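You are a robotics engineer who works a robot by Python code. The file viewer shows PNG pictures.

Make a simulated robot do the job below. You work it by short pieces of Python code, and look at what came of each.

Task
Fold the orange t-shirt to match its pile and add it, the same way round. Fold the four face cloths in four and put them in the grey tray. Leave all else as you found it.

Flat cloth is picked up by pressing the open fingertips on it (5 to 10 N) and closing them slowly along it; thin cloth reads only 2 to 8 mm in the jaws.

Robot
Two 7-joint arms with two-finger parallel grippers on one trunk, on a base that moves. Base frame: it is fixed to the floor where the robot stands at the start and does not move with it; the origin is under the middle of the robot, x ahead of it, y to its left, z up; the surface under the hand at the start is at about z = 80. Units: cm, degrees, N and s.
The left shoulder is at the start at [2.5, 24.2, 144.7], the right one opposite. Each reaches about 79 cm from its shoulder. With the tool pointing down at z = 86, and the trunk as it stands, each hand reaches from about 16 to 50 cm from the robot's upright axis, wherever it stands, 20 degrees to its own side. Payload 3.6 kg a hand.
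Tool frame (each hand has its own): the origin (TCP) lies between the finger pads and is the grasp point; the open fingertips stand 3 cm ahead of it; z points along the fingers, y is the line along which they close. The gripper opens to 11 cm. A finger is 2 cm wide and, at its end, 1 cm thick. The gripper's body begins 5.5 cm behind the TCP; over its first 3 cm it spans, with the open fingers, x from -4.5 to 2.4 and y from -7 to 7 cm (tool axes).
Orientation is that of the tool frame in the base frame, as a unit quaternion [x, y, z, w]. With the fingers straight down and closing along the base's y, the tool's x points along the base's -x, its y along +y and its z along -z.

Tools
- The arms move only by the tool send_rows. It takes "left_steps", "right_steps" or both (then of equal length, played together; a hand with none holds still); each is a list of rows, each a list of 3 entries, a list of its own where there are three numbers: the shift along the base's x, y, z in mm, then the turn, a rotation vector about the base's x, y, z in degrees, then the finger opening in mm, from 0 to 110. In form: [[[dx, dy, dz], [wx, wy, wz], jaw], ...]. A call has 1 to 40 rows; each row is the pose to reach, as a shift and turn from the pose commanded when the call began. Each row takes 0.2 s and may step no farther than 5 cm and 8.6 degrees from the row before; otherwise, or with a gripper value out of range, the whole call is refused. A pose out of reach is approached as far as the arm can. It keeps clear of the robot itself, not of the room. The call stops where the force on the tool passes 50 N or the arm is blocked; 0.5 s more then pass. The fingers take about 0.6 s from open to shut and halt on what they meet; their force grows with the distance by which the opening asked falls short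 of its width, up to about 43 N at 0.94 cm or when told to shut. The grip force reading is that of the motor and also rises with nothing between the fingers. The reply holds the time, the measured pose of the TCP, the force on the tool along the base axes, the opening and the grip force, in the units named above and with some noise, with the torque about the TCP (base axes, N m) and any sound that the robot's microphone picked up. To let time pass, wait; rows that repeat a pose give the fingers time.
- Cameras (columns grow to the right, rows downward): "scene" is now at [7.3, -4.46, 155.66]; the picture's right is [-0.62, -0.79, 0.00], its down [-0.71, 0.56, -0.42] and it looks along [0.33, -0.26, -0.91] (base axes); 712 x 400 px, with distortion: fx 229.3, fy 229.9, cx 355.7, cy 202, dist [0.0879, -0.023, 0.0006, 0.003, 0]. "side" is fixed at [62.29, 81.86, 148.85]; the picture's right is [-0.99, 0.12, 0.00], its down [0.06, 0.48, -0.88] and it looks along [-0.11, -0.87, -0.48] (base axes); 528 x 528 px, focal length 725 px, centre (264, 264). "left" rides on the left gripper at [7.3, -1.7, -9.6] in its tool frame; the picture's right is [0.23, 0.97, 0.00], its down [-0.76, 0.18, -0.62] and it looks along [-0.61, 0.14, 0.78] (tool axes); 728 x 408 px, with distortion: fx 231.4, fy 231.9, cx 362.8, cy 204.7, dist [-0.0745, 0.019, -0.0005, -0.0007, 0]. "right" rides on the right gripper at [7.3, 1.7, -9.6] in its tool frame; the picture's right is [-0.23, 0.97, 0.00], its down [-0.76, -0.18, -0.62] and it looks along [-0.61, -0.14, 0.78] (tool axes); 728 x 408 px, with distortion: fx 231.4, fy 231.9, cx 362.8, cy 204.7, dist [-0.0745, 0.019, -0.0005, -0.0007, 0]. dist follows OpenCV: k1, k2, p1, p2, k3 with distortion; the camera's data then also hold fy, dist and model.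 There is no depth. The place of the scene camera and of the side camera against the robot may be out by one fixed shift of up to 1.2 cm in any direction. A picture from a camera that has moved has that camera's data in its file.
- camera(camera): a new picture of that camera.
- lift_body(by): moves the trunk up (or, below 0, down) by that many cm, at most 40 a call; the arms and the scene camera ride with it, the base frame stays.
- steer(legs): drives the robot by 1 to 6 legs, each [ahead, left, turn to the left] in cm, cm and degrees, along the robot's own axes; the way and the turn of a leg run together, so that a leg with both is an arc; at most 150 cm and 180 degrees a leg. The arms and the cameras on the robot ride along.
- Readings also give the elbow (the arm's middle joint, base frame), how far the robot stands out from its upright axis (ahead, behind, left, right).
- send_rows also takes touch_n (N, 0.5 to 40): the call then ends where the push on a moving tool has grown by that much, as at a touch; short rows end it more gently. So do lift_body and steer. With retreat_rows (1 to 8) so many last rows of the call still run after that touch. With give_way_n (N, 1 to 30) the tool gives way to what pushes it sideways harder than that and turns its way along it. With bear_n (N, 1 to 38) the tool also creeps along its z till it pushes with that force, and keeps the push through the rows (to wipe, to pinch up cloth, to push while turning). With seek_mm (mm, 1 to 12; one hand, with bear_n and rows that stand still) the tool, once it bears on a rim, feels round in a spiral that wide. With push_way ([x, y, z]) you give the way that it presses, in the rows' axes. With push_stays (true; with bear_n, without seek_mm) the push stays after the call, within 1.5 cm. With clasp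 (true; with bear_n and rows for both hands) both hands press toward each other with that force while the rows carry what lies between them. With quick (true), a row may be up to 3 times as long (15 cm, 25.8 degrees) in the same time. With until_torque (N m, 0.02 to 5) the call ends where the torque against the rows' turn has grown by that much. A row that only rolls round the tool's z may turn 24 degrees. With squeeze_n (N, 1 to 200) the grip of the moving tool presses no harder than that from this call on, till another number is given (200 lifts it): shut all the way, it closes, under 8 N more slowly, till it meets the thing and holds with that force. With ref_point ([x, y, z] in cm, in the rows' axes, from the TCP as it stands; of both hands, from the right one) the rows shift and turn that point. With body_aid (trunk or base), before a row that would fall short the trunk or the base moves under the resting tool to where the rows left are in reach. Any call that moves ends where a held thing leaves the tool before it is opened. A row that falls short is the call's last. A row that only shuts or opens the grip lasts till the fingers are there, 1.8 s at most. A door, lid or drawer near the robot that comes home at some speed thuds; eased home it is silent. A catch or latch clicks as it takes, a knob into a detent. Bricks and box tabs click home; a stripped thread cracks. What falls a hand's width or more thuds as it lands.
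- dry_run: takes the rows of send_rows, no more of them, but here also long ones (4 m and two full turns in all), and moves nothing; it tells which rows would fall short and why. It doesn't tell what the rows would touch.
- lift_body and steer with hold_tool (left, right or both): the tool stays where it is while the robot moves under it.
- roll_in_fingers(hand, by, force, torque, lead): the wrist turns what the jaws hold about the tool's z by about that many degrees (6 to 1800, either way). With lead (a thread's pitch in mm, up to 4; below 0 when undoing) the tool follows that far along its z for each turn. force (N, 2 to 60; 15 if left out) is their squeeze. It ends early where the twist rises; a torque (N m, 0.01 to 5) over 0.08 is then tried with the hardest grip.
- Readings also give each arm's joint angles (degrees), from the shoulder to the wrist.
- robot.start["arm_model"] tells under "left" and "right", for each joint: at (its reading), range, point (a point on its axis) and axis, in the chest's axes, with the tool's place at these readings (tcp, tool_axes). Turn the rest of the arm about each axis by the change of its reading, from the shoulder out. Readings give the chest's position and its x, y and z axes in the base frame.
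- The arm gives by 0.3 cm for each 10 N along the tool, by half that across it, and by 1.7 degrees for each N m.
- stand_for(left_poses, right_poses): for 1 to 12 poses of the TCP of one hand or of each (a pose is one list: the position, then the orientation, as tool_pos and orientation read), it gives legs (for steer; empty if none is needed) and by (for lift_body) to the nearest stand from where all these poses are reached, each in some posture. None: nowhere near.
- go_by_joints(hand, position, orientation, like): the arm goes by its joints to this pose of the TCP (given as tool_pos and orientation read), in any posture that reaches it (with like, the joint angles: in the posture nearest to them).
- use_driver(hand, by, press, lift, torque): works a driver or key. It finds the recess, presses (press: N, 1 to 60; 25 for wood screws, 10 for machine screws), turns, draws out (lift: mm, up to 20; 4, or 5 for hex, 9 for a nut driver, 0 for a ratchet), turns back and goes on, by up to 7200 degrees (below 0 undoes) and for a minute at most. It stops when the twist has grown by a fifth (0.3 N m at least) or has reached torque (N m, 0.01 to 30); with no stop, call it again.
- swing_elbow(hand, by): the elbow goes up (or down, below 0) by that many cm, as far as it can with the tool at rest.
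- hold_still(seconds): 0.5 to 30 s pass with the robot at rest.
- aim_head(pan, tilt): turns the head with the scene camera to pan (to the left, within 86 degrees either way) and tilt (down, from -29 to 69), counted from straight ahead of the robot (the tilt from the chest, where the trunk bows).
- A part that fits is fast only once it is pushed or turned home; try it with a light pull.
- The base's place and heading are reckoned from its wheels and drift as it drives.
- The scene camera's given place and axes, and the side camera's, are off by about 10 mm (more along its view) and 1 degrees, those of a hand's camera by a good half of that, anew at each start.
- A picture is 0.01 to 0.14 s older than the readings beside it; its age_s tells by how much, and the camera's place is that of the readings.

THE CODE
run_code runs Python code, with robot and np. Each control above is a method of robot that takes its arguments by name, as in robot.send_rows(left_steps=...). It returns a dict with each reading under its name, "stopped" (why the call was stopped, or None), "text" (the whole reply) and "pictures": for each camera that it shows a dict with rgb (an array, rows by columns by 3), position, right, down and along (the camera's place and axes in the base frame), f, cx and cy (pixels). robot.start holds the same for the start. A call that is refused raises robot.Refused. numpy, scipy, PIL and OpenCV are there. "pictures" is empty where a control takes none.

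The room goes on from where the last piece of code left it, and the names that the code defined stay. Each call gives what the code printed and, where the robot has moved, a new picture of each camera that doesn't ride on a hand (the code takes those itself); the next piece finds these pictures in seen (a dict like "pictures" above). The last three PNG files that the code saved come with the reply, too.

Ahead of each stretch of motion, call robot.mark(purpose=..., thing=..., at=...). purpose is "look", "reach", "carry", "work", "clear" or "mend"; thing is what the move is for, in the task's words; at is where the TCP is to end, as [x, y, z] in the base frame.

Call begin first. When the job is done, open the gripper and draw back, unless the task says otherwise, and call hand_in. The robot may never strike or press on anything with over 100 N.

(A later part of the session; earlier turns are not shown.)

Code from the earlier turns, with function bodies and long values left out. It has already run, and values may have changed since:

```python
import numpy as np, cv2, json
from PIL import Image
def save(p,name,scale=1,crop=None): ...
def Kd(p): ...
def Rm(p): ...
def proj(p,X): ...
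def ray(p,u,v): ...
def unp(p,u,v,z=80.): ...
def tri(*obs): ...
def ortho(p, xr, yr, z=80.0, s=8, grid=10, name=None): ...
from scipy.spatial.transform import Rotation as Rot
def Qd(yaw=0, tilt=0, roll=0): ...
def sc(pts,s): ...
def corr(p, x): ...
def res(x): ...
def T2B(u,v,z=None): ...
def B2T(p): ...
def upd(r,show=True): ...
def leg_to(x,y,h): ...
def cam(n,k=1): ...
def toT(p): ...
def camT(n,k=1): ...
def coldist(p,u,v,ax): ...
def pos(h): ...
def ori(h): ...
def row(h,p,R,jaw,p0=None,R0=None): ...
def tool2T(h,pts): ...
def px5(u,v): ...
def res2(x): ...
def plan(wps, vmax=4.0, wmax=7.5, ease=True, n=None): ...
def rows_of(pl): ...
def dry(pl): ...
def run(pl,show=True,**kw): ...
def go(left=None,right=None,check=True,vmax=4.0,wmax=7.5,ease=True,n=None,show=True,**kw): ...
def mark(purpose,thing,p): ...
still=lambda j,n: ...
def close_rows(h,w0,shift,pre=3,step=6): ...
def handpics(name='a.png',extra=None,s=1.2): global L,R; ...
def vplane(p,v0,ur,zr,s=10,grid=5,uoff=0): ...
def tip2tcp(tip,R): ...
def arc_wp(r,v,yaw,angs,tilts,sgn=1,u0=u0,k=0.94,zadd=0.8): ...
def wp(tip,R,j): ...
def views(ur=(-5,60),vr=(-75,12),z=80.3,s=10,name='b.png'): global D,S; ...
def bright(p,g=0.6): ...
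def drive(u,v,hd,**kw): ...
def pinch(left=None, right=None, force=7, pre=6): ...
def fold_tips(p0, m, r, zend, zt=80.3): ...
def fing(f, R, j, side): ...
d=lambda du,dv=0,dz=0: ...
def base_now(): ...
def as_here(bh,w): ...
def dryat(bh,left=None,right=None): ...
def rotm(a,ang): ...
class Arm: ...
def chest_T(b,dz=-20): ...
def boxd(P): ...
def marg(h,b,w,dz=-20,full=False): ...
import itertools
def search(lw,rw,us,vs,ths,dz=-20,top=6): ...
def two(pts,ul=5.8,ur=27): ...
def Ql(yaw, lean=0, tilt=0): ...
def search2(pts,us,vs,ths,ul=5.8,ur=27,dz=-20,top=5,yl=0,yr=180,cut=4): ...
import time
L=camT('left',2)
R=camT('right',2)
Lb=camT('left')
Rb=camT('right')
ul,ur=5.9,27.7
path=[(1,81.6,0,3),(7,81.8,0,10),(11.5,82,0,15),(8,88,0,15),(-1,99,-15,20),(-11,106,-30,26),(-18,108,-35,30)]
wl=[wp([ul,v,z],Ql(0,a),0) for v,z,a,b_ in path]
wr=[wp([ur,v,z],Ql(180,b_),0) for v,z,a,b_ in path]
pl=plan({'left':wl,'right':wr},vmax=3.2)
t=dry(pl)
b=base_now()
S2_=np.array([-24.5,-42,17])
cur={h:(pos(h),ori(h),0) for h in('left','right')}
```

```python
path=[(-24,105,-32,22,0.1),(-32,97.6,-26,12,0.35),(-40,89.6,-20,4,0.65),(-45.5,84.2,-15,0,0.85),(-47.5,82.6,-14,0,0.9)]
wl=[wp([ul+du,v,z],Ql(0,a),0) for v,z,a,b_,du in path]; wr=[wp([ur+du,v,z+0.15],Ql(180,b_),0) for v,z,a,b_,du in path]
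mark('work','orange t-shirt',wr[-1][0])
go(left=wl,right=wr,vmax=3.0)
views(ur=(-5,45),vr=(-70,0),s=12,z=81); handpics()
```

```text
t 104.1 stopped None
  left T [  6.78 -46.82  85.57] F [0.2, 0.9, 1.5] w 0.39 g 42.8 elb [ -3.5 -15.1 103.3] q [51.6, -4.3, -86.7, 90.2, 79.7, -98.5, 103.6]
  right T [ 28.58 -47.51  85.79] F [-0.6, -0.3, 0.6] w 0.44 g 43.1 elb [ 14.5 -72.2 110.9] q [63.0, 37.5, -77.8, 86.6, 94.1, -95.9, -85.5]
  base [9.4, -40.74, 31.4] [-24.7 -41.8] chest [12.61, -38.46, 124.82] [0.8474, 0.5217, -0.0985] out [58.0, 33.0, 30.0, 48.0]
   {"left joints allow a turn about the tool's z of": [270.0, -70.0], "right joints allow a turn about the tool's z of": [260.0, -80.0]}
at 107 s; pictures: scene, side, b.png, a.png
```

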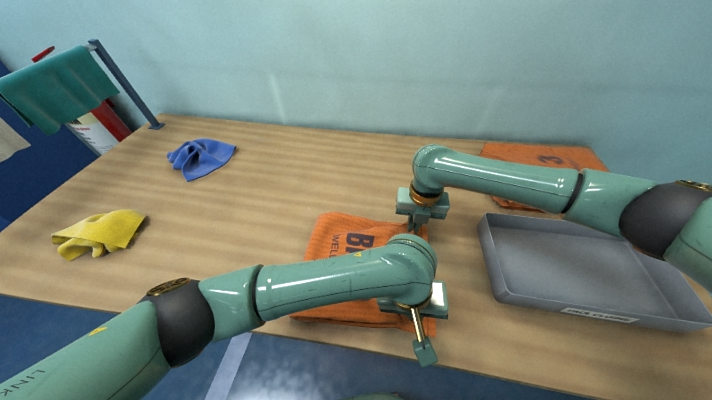

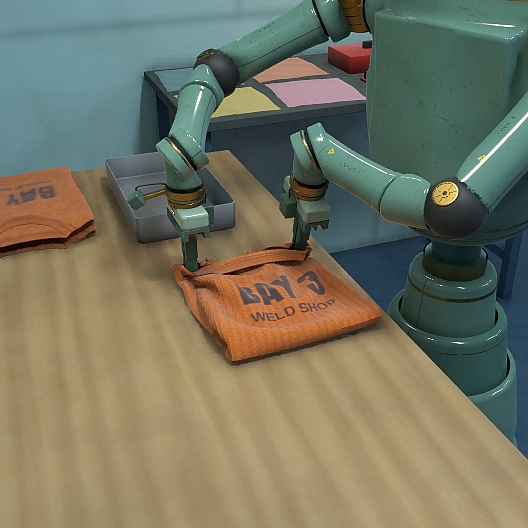

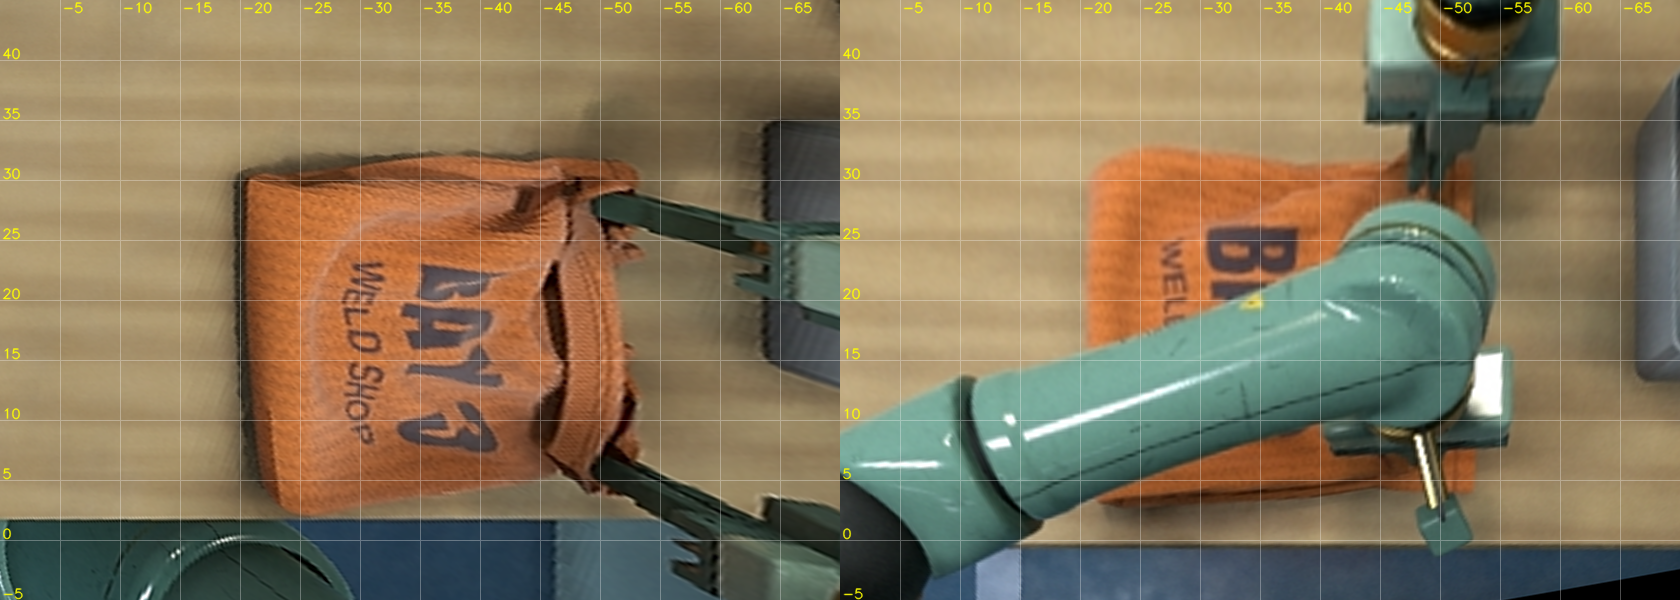

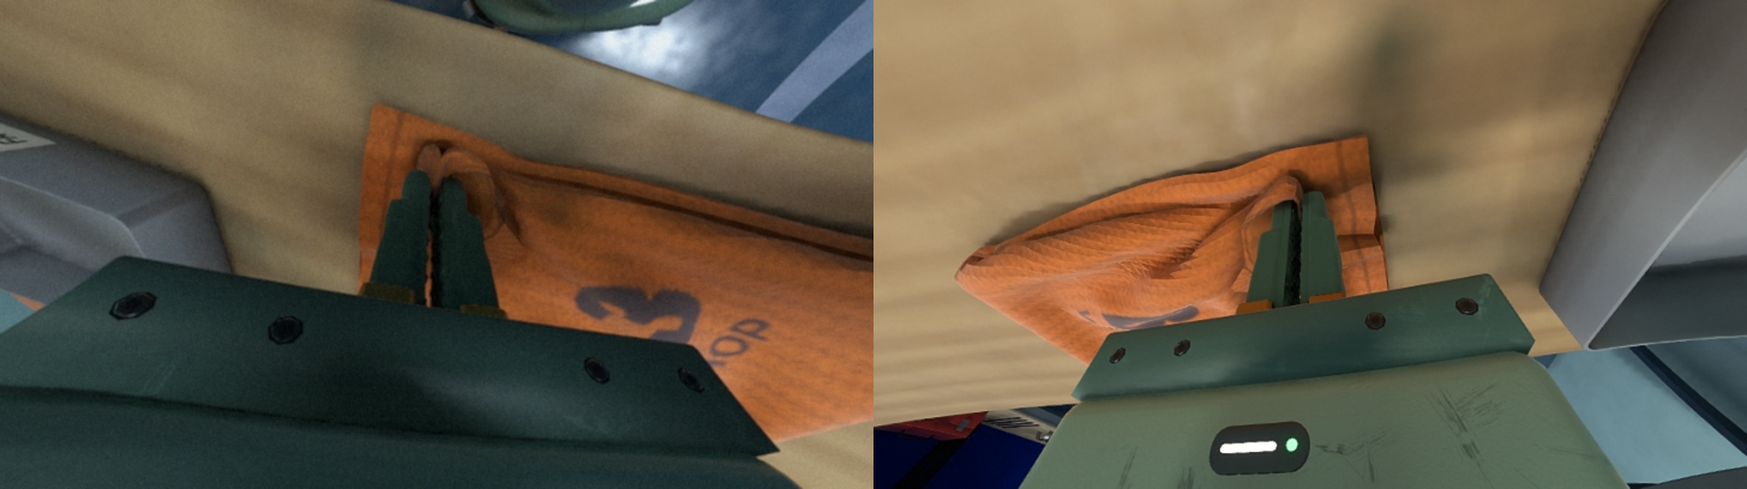

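```python
D=camT('side',4)
save(D,'a.png',7,(165,225,395,370))
save(L,'b.png',4,(270,60,600,300)); save(R,'c.png',3.4,(50,90,450,300))
```

```text
at 107 s; pictures: a.png, b.png, c.png
```

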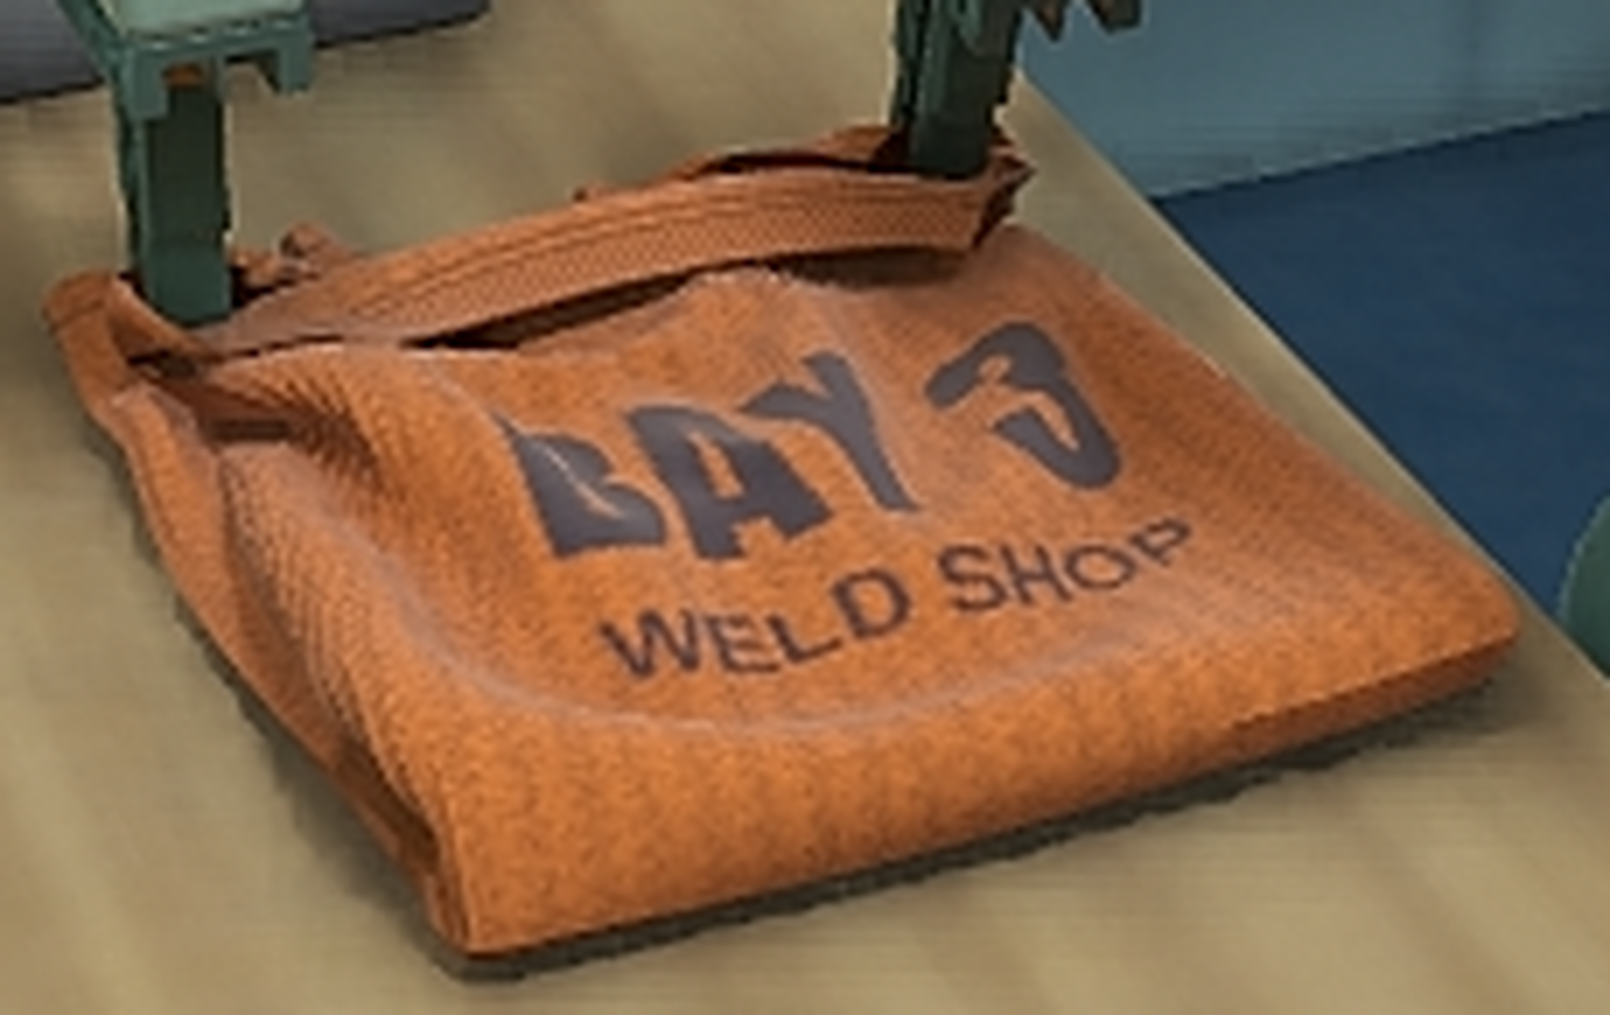

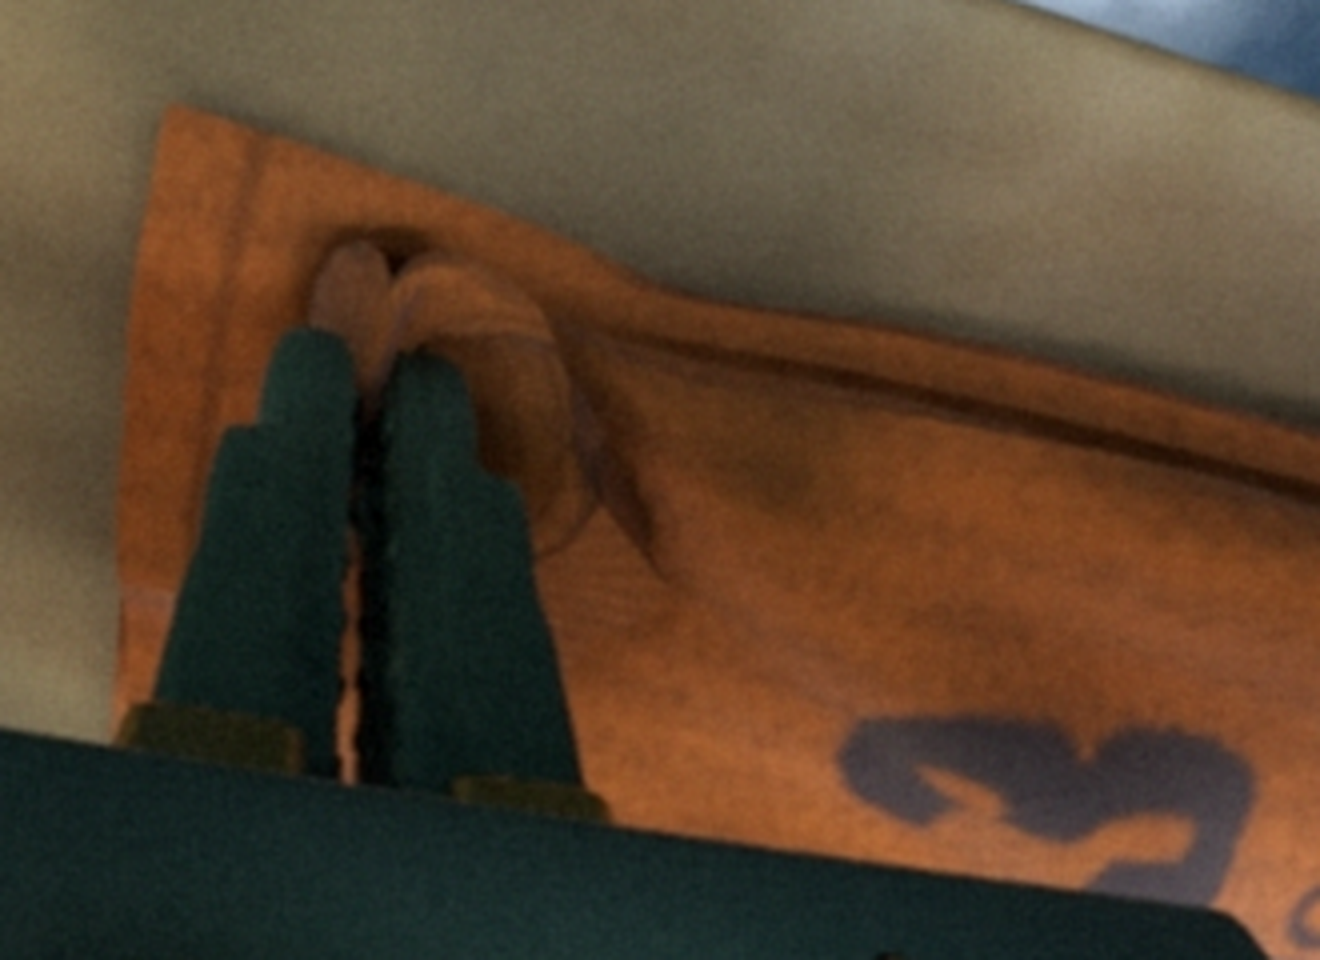

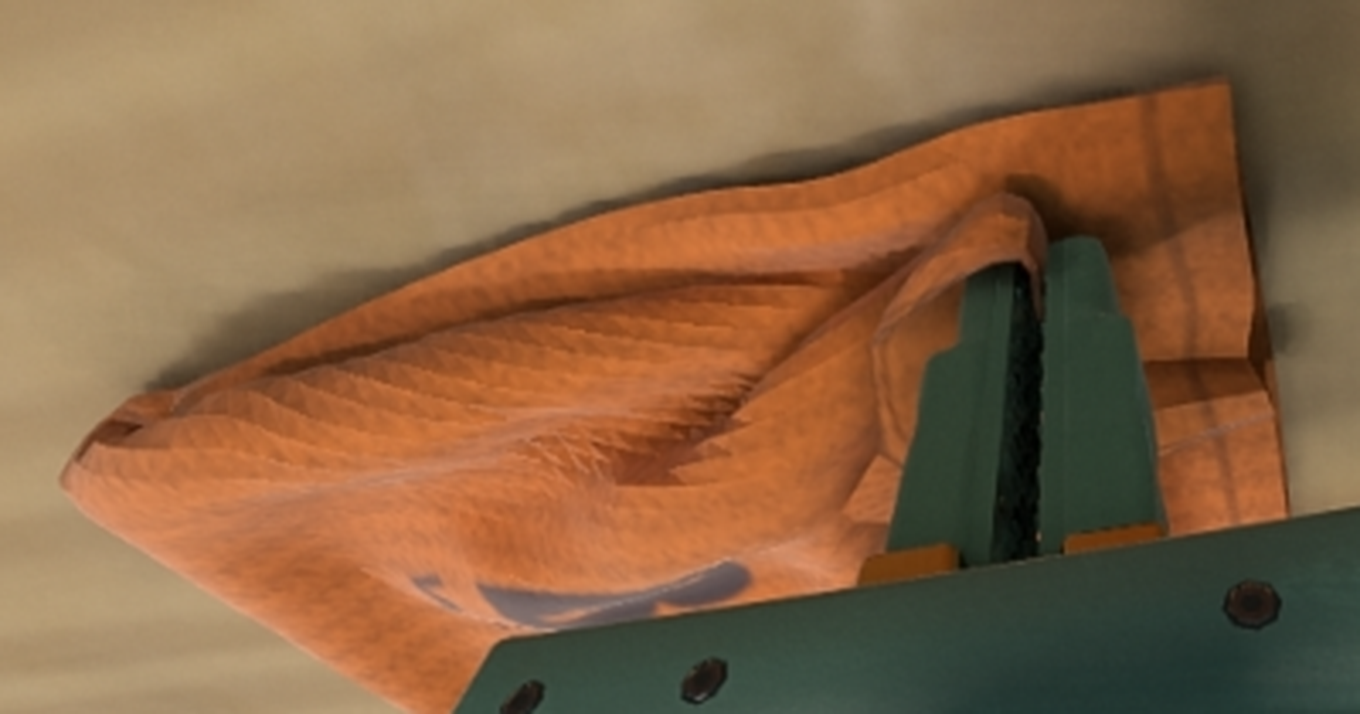

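```python
Rl=Ql(0,-14);Rr=Ql(180,0)
mark('clear','orange t-shirt',[28,-48.5,90])
pl={'left':[wp(p,Rl,j) for p,j in(([6.6,-48.1,82.5],0),([6.4,-48.8,82.3],0),([6.3,-49.1,82.2],0),([6.3,-49.3,82.2],16),([6.3,-49.5,82.3],16),([6.4,-49.5,83.3],16),([6.8,-49,85],16),([7.5,-48,86.5],16),([8,-47,87],16))],
    'right':[wp(p,Rr,j) for p,j in(([28.8,-48.1,82.7],0),([29,-48.8,82.5],0),([29.1,-49.1,82.4],0),([29.1,-49.3,82.4],16),([29.1,-49.5,82.5],16),([29,-49.5,83.5],16),([28.6,-49,85.2],16),([27.8,-48,86.7],16),([27,-47,87.2],16))]}
t=dry(pl); assert 'every row' in t,t
run(pl)
D=camT('side',3); save(D,'b.png',7,(165,215,395,370)); handpics()
```

```text
t 109.7 stopped None
  left T [  7.97 -46.33  89.94] F [0.0, 0.0, 0.4] w 1.59 g 0.1 elb [ -1.7 -14.6 105.4] q [56.6, -4.3, -83.9, 93.4, 87.5, -103.9, 107.6]
  right T [ 27.07 -47.03  90.23] F [0.4, -0.6, -0.2] w 1.63 g 0.1 elb [ 15.2 -73.1 113. ] q [67.6, 39.7, -78.7, 94.8, 100.2, -102.9, -76.5]
  base [9.4, -40.74, 31.4] [-24.7 -41.8] chest [12.64, -38.51, 124.78] [0.8474, 0.5217, -0.0985] out [57.0, 33.0, 30.0, 49.0]
   {"left joints allow a turn about the tool's z of": [280.0, -60.0], "right joints allow a turn about the tool's z of": [250.0, -90.0]}
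at 110 s; pictures: scene, side, b.png, a.png
```

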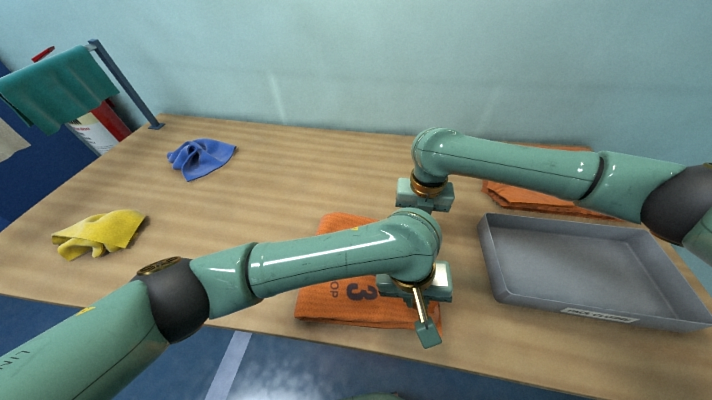

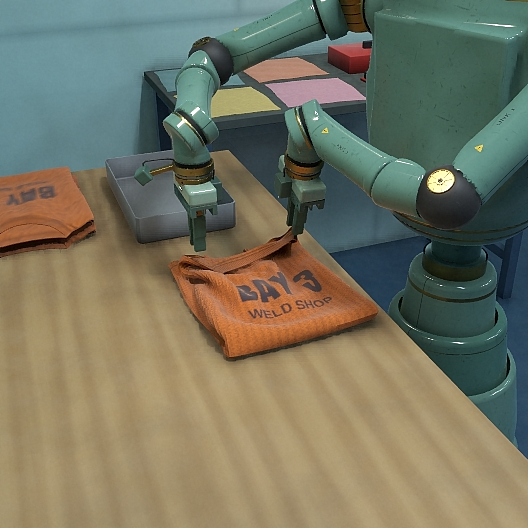

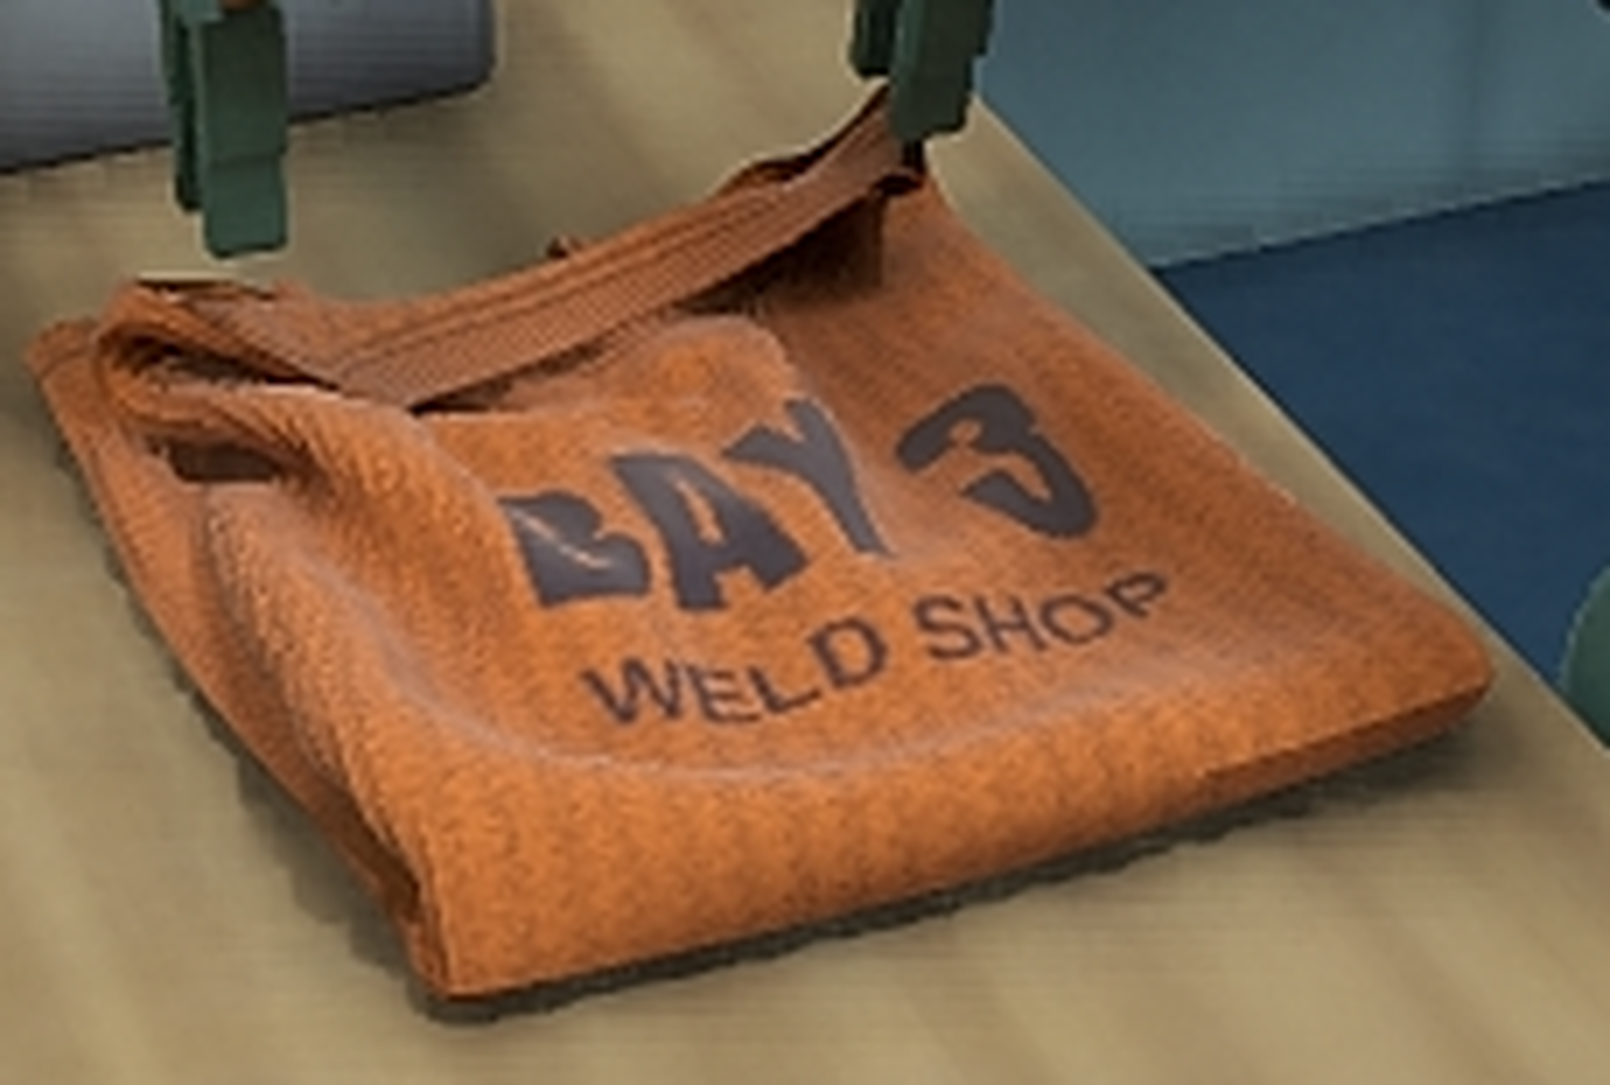

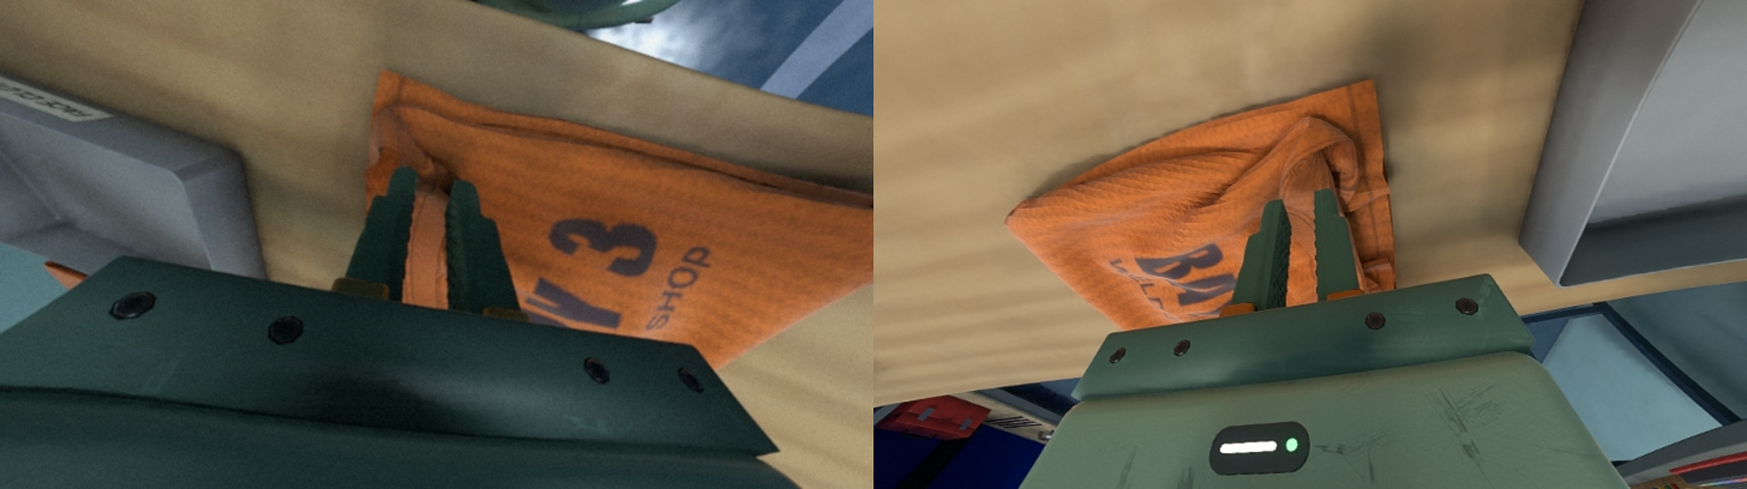

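```python
L=camT('left',4);R=camT('right',4);D=camT('side',4);S=camT('scene',4)
a=[ortho(p,(-2,38),(-60,-15),z=82.5,s=18,grid=5) for p in (D,R,L,S)]
Image.fromarray(np.vstack([np.hstack(a[:2]),np.hstack(a[2:])])).save('a.png')
print(D['position'],R['position'],L['position'],S['position'])
```

```text
[ 57.01072486  64.36088704 148.41489999] [ 34.75346573 -49.12440819 100.34922412] [  1.91835925 -45.43508307  98.48862482] [ -8.41543056 -37.60553165 136.25303871]
at 110 s; pictures: a.png
```

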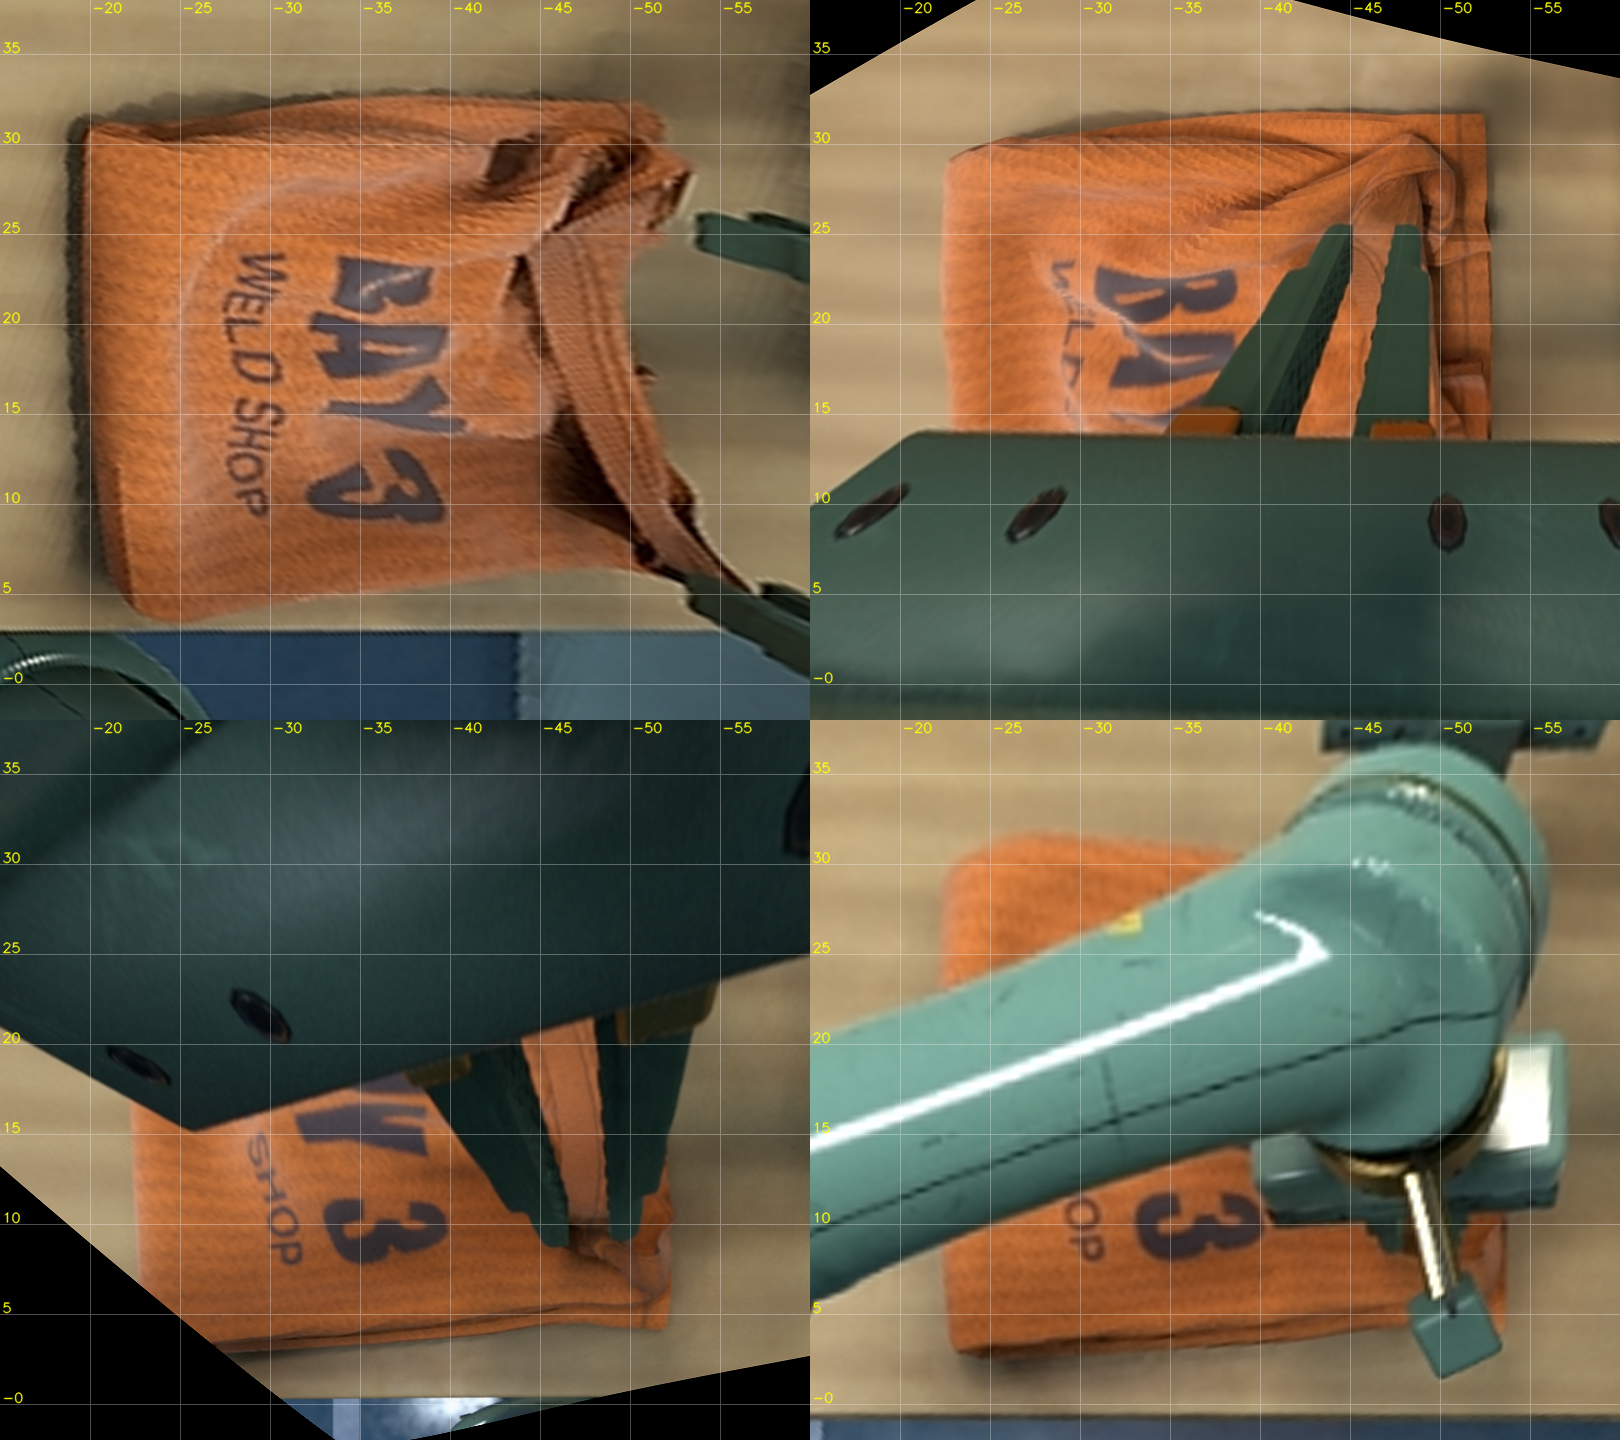

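```python
def best(h,b,tip,yaw,leans,tilts,dz=-20):
    bm=(-99,None)
    for l in leans:
        for t in tilts:
            m=marg(h,b,wp(tip,Ql(yaw,l,t),0),dz)
            if m>bm[0]: bm=(round(float(m),1),(l,t))
    return bm
UF,UN=66.2,46.2
t0=time.time()
for nm,pts in(('end',[(-100,85.5,[0],[30,40,50]),(-86,99,[-20,0,20],[40,55])]),('start',[(-72,113,[-20,0,20],[40,55,70]),(-86,99,[-20,0,20],[40,55])]),('all',[(-100,85.5,[0,-20],[40,50,60]),(-72,113,[0,20,35],[55,70])])):
    res=[]
    for b in itertools.product([-14.5],range(-96,-66,3),range(-45,-9,5)):
        ms=[]
        for v,z,ls,ts in pts:
            ms+=[best('left',b,[UF,v,z],180,ls,ts),best('right',b,[UN,v,z],0,ls,ts)]
            if min(m[0] for m in ms)<0: break
        res.append((min(m[0] for m in ms),b,ms))
    res.sort(key=lambda x:-x[0]); print(nm)
    for r_ in res[:4]: print('  ',r_)
print(time.time()-t0)
```

```text
end
   (-0.7, (-14.5, -96, -25), [(2.8, (0, 50)), (-0.7, (0, 50))])
   (-2.5, (-14.5, -93, -30), [(5.5, (0, 50)), (-2.5, (0, 40))])
   (-3.2, (-14.5, -93, -25), [(-3.2, (0, 50)), (5.4, (0, 50))])
   (-3.4, (-14.5, -84, -40), [(3.4, (0, 50)), (-3.4, (0, 50))])
start
   (10.1, (-14.5, -72, -25), [(48.3, (-20, 70)), (10.1, (20, 55)), (11.2, (-20, 55)), (29.7, (20, 55))])
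   (8.7, (-14.5, -75, -20), [(44.0, (-20, 70)), (11.6, (20, 55)), (8.7, (-20, 55)), (32.7, (20, 55))])
   (8.7, (-14.5, -69, -30), [(52.0, (-20, 70)), (8.7, (20, 70)), (13.2, (-20, 55)), (26.1, (20, 55))])
   (7.3, (-14.5, -81, -15), [(41.9, (-20, 70)), (7.3, (20, 55)), (10.7, (-20, 55)), (30.5, (20, 55))])
all
   (-1.0, (-14.5, -84, -40), [(11.4, (-20, 50)), (-1.0, (0, 60))])
   (-1.2, (-14.5, -93, -30), [(11.6, (-20, 50)), (-1.2, (0, 60))])
   (-1.4, (-14.5, -93, -35), [(18.7, (-20, 50)), (-1.4, (0, 60))])
   (-1.4, (-14.5, -84, -35), [(4.1, (-20, 50)), (4.6, (0, 60)), (52.1, (35, 55)), (-1.4, (20, 55))])
3.6969759464263916
at 110 s; pictures: none, as the robot has not moved
```

```python
def Qa(yaw,az,tilt):
    a=Rot.from_euler('z',az,degrees=True); return a*Rot.from_euler('y',-tilt,degrees=True)*a.inv()*Qd(yaw)
def best2(h,b,tip,yaw,azs,tilts,dz=-20):
    bm=(-99,None)
    for az in azs:
        for t in tilts:
            m=marg(h,b,wp(tip,Qa(yaw,az,t),0),dz)
            if m>bm[0]: bm=(round(float(m),1),(az,t))
    return bm
for UF,UN in((66.2,46.2),(64.7,47.7),(64.5,45.5)):
  for dz in(-20,-23):
    res=[]
    for b in itertools.product([-14.5],range(-96,-75,3),range(-45,-14,5)):
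        ms=[best2('left',b,[UF,-100,85.5],180,[-30,-15,0],[40,55],dz),best2('right',b,[UN,-100,85.5],0,[0,15,30],[40,55],dz)]
        res.append((min(m[0] for m in ms),b,ms))
    res.sort(key=lambda x:-x[0]); print(UF,UN,dz)
    for r_ in res[:3]: print('  ',r_)
b=(-14.5,-93,-25)
print(marg('left',b,wp([66.2,-100,85.5],Qa(180,-15,55),0),full=True),marg('right',b,wp([46.2,-100,85.5],Qa(0,15,55),0),full=True))
```

```text
66.2 46.2 -20
   (8.7, (-14.5, -96, -25), [(8.7, (-15, 55)), (9.2, (30, 55))])
   (7.9, (-14.5, -90, -30), [(7.9, (-30, 55)), (9.1, (15, 55))])
   (5.1, (-14.5, -84, -35), [(6.3, (-30, 55)), (5.1, (15, 55))])
66.2 46.2 -23
   (14.8, (-14.5, -96, -25), [(16.7, (-15, 55)), (14.8, (30, 55))])
   (12.9, (-14.5, -90, -30), [(15.8, (-30, 55)), (12.9, (15, 55))])
   (12.4, (-14.5, -93, -25), [(12.4, (-15, 55)), (18.8, (30, 55))])
64.7 47.7 -20
   (9.1, (-14.5, -93, -25), [(9.4, (-30, 55)), (9.1, (15, 55))])
   (6.1, (-14.5, -96, -20), [(6.1, (-15, 55)), (13.1, (15, 55))])
   (6.0, (-14.5, -87, -30), [(8.5, (-30, 55)), (6.0, (15, 55))])
64.7 47.7 -23
   (14.1, (-14.5, -96, -20), [(14.1, (-15, 55)), (18.7, (30, 55))])
   (13.4, (-14.5, -93, -25), [(17.4, (-30, 55)), (13.4, (15, 55))])
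   (13.4, (-14.5, -90, -25), [(13.4, (-30, 55)), (17.8, (15, 55))])
64.5 45.5 -20
   (11.6, (-14.5, -96, -25), [(14.3, (-15, 55)), (11.6, (30, 55))])
   (11.0, (-14.5, -90, -30), [(13.5, (-30, 55)), (11.0, (15, 55))])
   (10.1, (-14.5, -93, -25), [(10.1, (-30, 55)), (14.6, (15, 55))])
64.5 45.5 -23
   (18.1, (-14.5, -93, -25), [(18.1, (-30, 55)), (20.4, (30, 55))])
   (17.1, (-14.5, -87, -30), [(17.1, (-30, 55)), (18.3, (15, 55))])
   (16.2, (-14.5, -96, -25), [(22.4, (-15, 55)), (16.2, (30, 55))])
(np.float64(4.516238672077947), array([  53.,    4.,  -12.,   33.,   -4.,  -33., -128.]), array([ 24. , -82.6, 105.8]), np.float64(59.2)) (np.float64(13.118801801073545), array([ 63., -10., -93.,  51.,  23., -34.,  83.]), array([   6.6, -120.4,  108. ]), np.float64(56.7))
at 110 s; pictures: none, as the robot has not moved
```

```python
UF,UN=65.7,46.5; DZ=-22
AZ=[-45,-30,-15,0,15,30,45]; TI=[35,45,55,62]
def tab(h,b,tip,yaw,dz=DZ): return np.array([[marg(h,b,wp(tip,Qa(yaw,az,t),0),dz) for t in TI] for az in AZ])
t0=time.time()
for hd in(-25,-30):
  for vB in(-93,-90,-87):
    B=(-14.5,vB,hd)
    eL=tab('left',B,[UF,-100,87],180)[1:4,:3]; eR=tab('right',B,[UN,-100,87],0)[3:6,:3]
    print('B',B,'end',eL.max().round(),eR.max().round())
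    for vs in(-86,-90):
        z=87+(vs+100)*0.93
        mL=tab('left',B,[UF,vs,z],180); mR=tab('right',B,[UN,vs,z],0)
        for vA in(-70,-75):
            A=(-14.5,vA,hd)
            aL=np.minimum(mL,tab('left',A,[UF,vs,z],180)); aR=np.minimum(mR,tab('right',A,[UN,vs,z],0))
            sL=tab('left',A,[UF,-72,115],180); sR=tab('right',A,[UN,-72,115],0)
            f=lambda a:(round(a.max()),AZ[np.unravel_index(a.argmax(),a.shape)[0]],TI[np.unravel_index(a.argmax(),a.shape)[1]])
            print('    sw',vs,'vA',vA,'switch',f(aL),f(aR),'start',f(sL),f(sR))
print(time.time()-t0)
```

```text
B (-14.5, -93, -25) end 14.0 18.0
    sw -86 vA -70 switch (19, -30, 62) (6, 45, 62) start (46, -15, 62) (21, 45, 62)
    sw -86 vA -75 switch (27, -30, 62) (6, 45, 62) start (52, -15, 62) (14, 45, 62)
    sw -90 vA -70 switch (7, -30, 62) (11, 45, 62) start (46, -15, 62) (21, 45, 62)
    sw -90 vA -75 switch (17, -30, 62) (11, 45, 62) start (52, -15, 62) (14, 45, 62)
B (-14.5, -90, -25) end 10.0 20.0
    sw -86 vA -70 switch (19, -30, 62) (11, 45, 62) start (46, -15, 62) (21, 45, 62)
    sw -86 vA -75 switch (27, -30, 62) (11, 45, 62) start (52, -15, 62) (14, 45, 62)
    sw -90 vA -70 switch (7, -30, 62) (16, 45, 62) start (46, -15, 62) (21, 45, 62)
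    sw -90 vA -75 switch (17, -30, 62) (16, 45, 62) start (52, -15, 62) (14, 45, 62)
B (-14.5, -87, -25) end 5.0 24.0
    sw -86 vA -70 switch (19, -30, 62) (16, 45, 62) start (46, -15, 62) (21, 45, 62)
    sw -86 vA -75 switch (27, -30, 62) (16, 45, 62) start (52, -15, 62) (14, 45, 62)
    sw -90 vA -70 switch (7, -30, 62) (20, 45, 62) start (46, -15, 62) (21, 45, 62)
    sw -90 vA -75 switch (17, -30, 62) (20, 45, 62) start (52, -15, 62) (14, 45, 62)
B (-14.5, -93, -30) end 22.0 10.0
    sw -86 vA -70 switch (27, -30, 62) (-3, 45, 45) start (54, -15, 62) (13, 45, 62)
    sw -86 vA -75 switch (35, -30, 62) (-3, 45, 45) start (54, -30, 62) (6, 45, 62)
    sw -90 vA -70 switch (16, -30, 62) (3, 30, 62) start (54, -15, 62) (13, 45, 62)
    sw -90 vA -75 switch (25, -30, 62) (3, 30, 62) start (54, -30, 62) (6, 45, 62)
B (-14.5, -90, -30) end 17.0 12.0
    sw -86 vA -70 switch (27, -30, 62) (2, 45, 62) start (54, -15, 62) (13, 45, 62)
    sw -86 vA -75 switch (35, -30, 62) (2, 45, 62) start (54, -30, 62) (6, 45, 62)
    sw -90 vA -70 switch (16, -30, 62) (8, 30, 62) start (54, -15, 62) (13, 45, 62)
    sw -90 vA -75 switch (25, -30, 62) (8, 30, 62) start (54, -30, 62) (6, 45, 62)
B (-14.5, -87, -30) end 13.0 16.0
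    sw -86 vA -70 switch (27, -30, 62) (7, 30, 62) start (54, -15, 62) (13, 45, 62)
    sw -86 vA -75 switch (35, -30, 62) (7, 30, 62) start (54, -30, 62) (6, 45, 62)
    sw -90 vA -70 switch (16, -30, 62) (12, 30, 62) start (54, -15, 62) (13, 45, 62)
    sw -90 vA -75 switch (25, -30, 62) (12, 30, 62) start (54, -30, 62) (6, 45, 62)
4.626496315002441
at 110 s; pictures: none, as the robot has not moved
```

```python
res=[]
for b in itertools.product([-26,-24,-22],range(-40,-20,3),[5,10,15,20]):
    ms=[marg('left',b,wp([6.5,-26,80.7],Qd(0,-20),0)),marg('right',b,wp([26.5,-26,80.7],Qd(0,-20,180),0))]
    ms+=[best('left',b,[6.5,-36,113],0,[-35,-20,0],[-15,0])[0],best('right',b,[26.5,-36,113],180,[0,20,35],[-15,0])[0]]
    res.append((round(min(ms),1),b,np.round(ms)))
res.sort(key=lambda x:-x[0])
for r_ in res[:6]: print(r_)
b=base_now(); print('here',b,marg('left',b,wp([6.5,-26,80.7],Qd(0,-20),0)),marg('right',b,wp([26.5,-26,80.7],Qd(0,-20,180),0)),marg('right',b,wp([26.5,-26,80.7],Qd(0,0,180),0)))
```

```text
(np.float64(21.2), (-22, -31, 20), array([22., 21., 26., 29.]))
(np.float64(18.7), (-22, -28, 15), array([22., 19., 25., 30.]))
(np.float64(16.9), (-22, -22, 10), array([17., 20., 23., 26.]))
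(np.float64(16.8), (-22, -25, 15), array([17., 24., 22., 28.]))
(np.float64(16.5), (-22, -28, 20), array([16., 27., 22., 27.]))
(np.float64(15.8), (-22, -25, 10), array([22., 16., 25., 29.]))
here [-24.72694429 -41.79776292  17.        ] 39.051188953526605 -15.684560577267405 8.31579462819613
at 110 s; pictures: none, as the robot has not moved
```

```python
mark('reach','orange t-shirt',[26.3,-26.9,84])
go(left=[wp([7.3,-38,88],Ql(0,-6),40),wp([6.5,-27.5,86],Qd(0),48),wp([6.4,-26.9,81.5],Qd(0),48)],right=[wp([26.5,-38,88],Qd(180),40),wp([26.3,-27.5,86],Qd(180),48),wp([26.3,-26.9,81.7],Qd(180),48)],show=True)
Lb=camT('left'); Rb=camT('right')
pinch((48,[0,0,0]),(48,[0,0,0]),force=9,pre=6)
handpics(extra=[Lb,Rb]); D=camT('side',2); save(D,'b.png',6,(165,215,395,370))
```

```text
t 112.0 stopped None
  left T [  6.39 -26.84  84.41] F [-0.1, -0.2, 0.9] w 4.78 g 0.4 elb [ -7.1  -1.3 105.4] q [55.2, 22.1, -85.9, 107.0, 86.4, -109.0, 101.7]
  right T [ 26.24 -26.85  84.72] F [0.3, -0.9, 0.8] w 4.62 g 0.1 elb [ 13.6 -52.1 110.4] q [67.5, 0.3, -80.9, 51.6, 91.0, -94.9, -82.7]
  base [9.4, -40.74, 31.4] [-24.7 -41.8] chest [12.6, -38.5, 124.87] [0.8474, 0.5218, -0.0979] out [62.0, 33.0, 39.0, 30.0]
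   {"left joints allow a turn about the tool's z of": [270.0, -70.0], "right joints allow a turn about the tool's z of": [250.0, -90.0]}
t 121.8 stopped None
  left T [  6.42 -26.89  83.71] F [0.9, -1.0, 8.2] w 0.76 g 40.6 elb [ -7.3  -1.6 105.1] q [54.4, 21.9, -86.2, 106.1, 84.7, -107.9, 100.5]
  right T [ 26.26 -26.74  83.93] F [-0.4, -1.5, 9.7] w 0.85 g 6.9 elb [ 13.3 -51.7 110.1] q [66.8, -0.7, -80.5, 49.1, 90.0, -93.2, -85.0]
  base [9.4, -40.74, 31.4] [-24.7 -41.8] chest [12.52, -38.57, 124.87] [0.8476, 0.5218, -0.097] out [62.0, 33.0, 39.0, 30.0]
   {'left_mean force': [0.42, -0.86, 8.15], 'right_mean force': [0.07, -0.9, 8.22], "left joints allow a turn about the tool's z of": [270.0, -70.0], "right joints allow a turn about the tool's z of": [250.0, -80.0]}
at 122 s; pictures: scene, side, a.png, b.png
```

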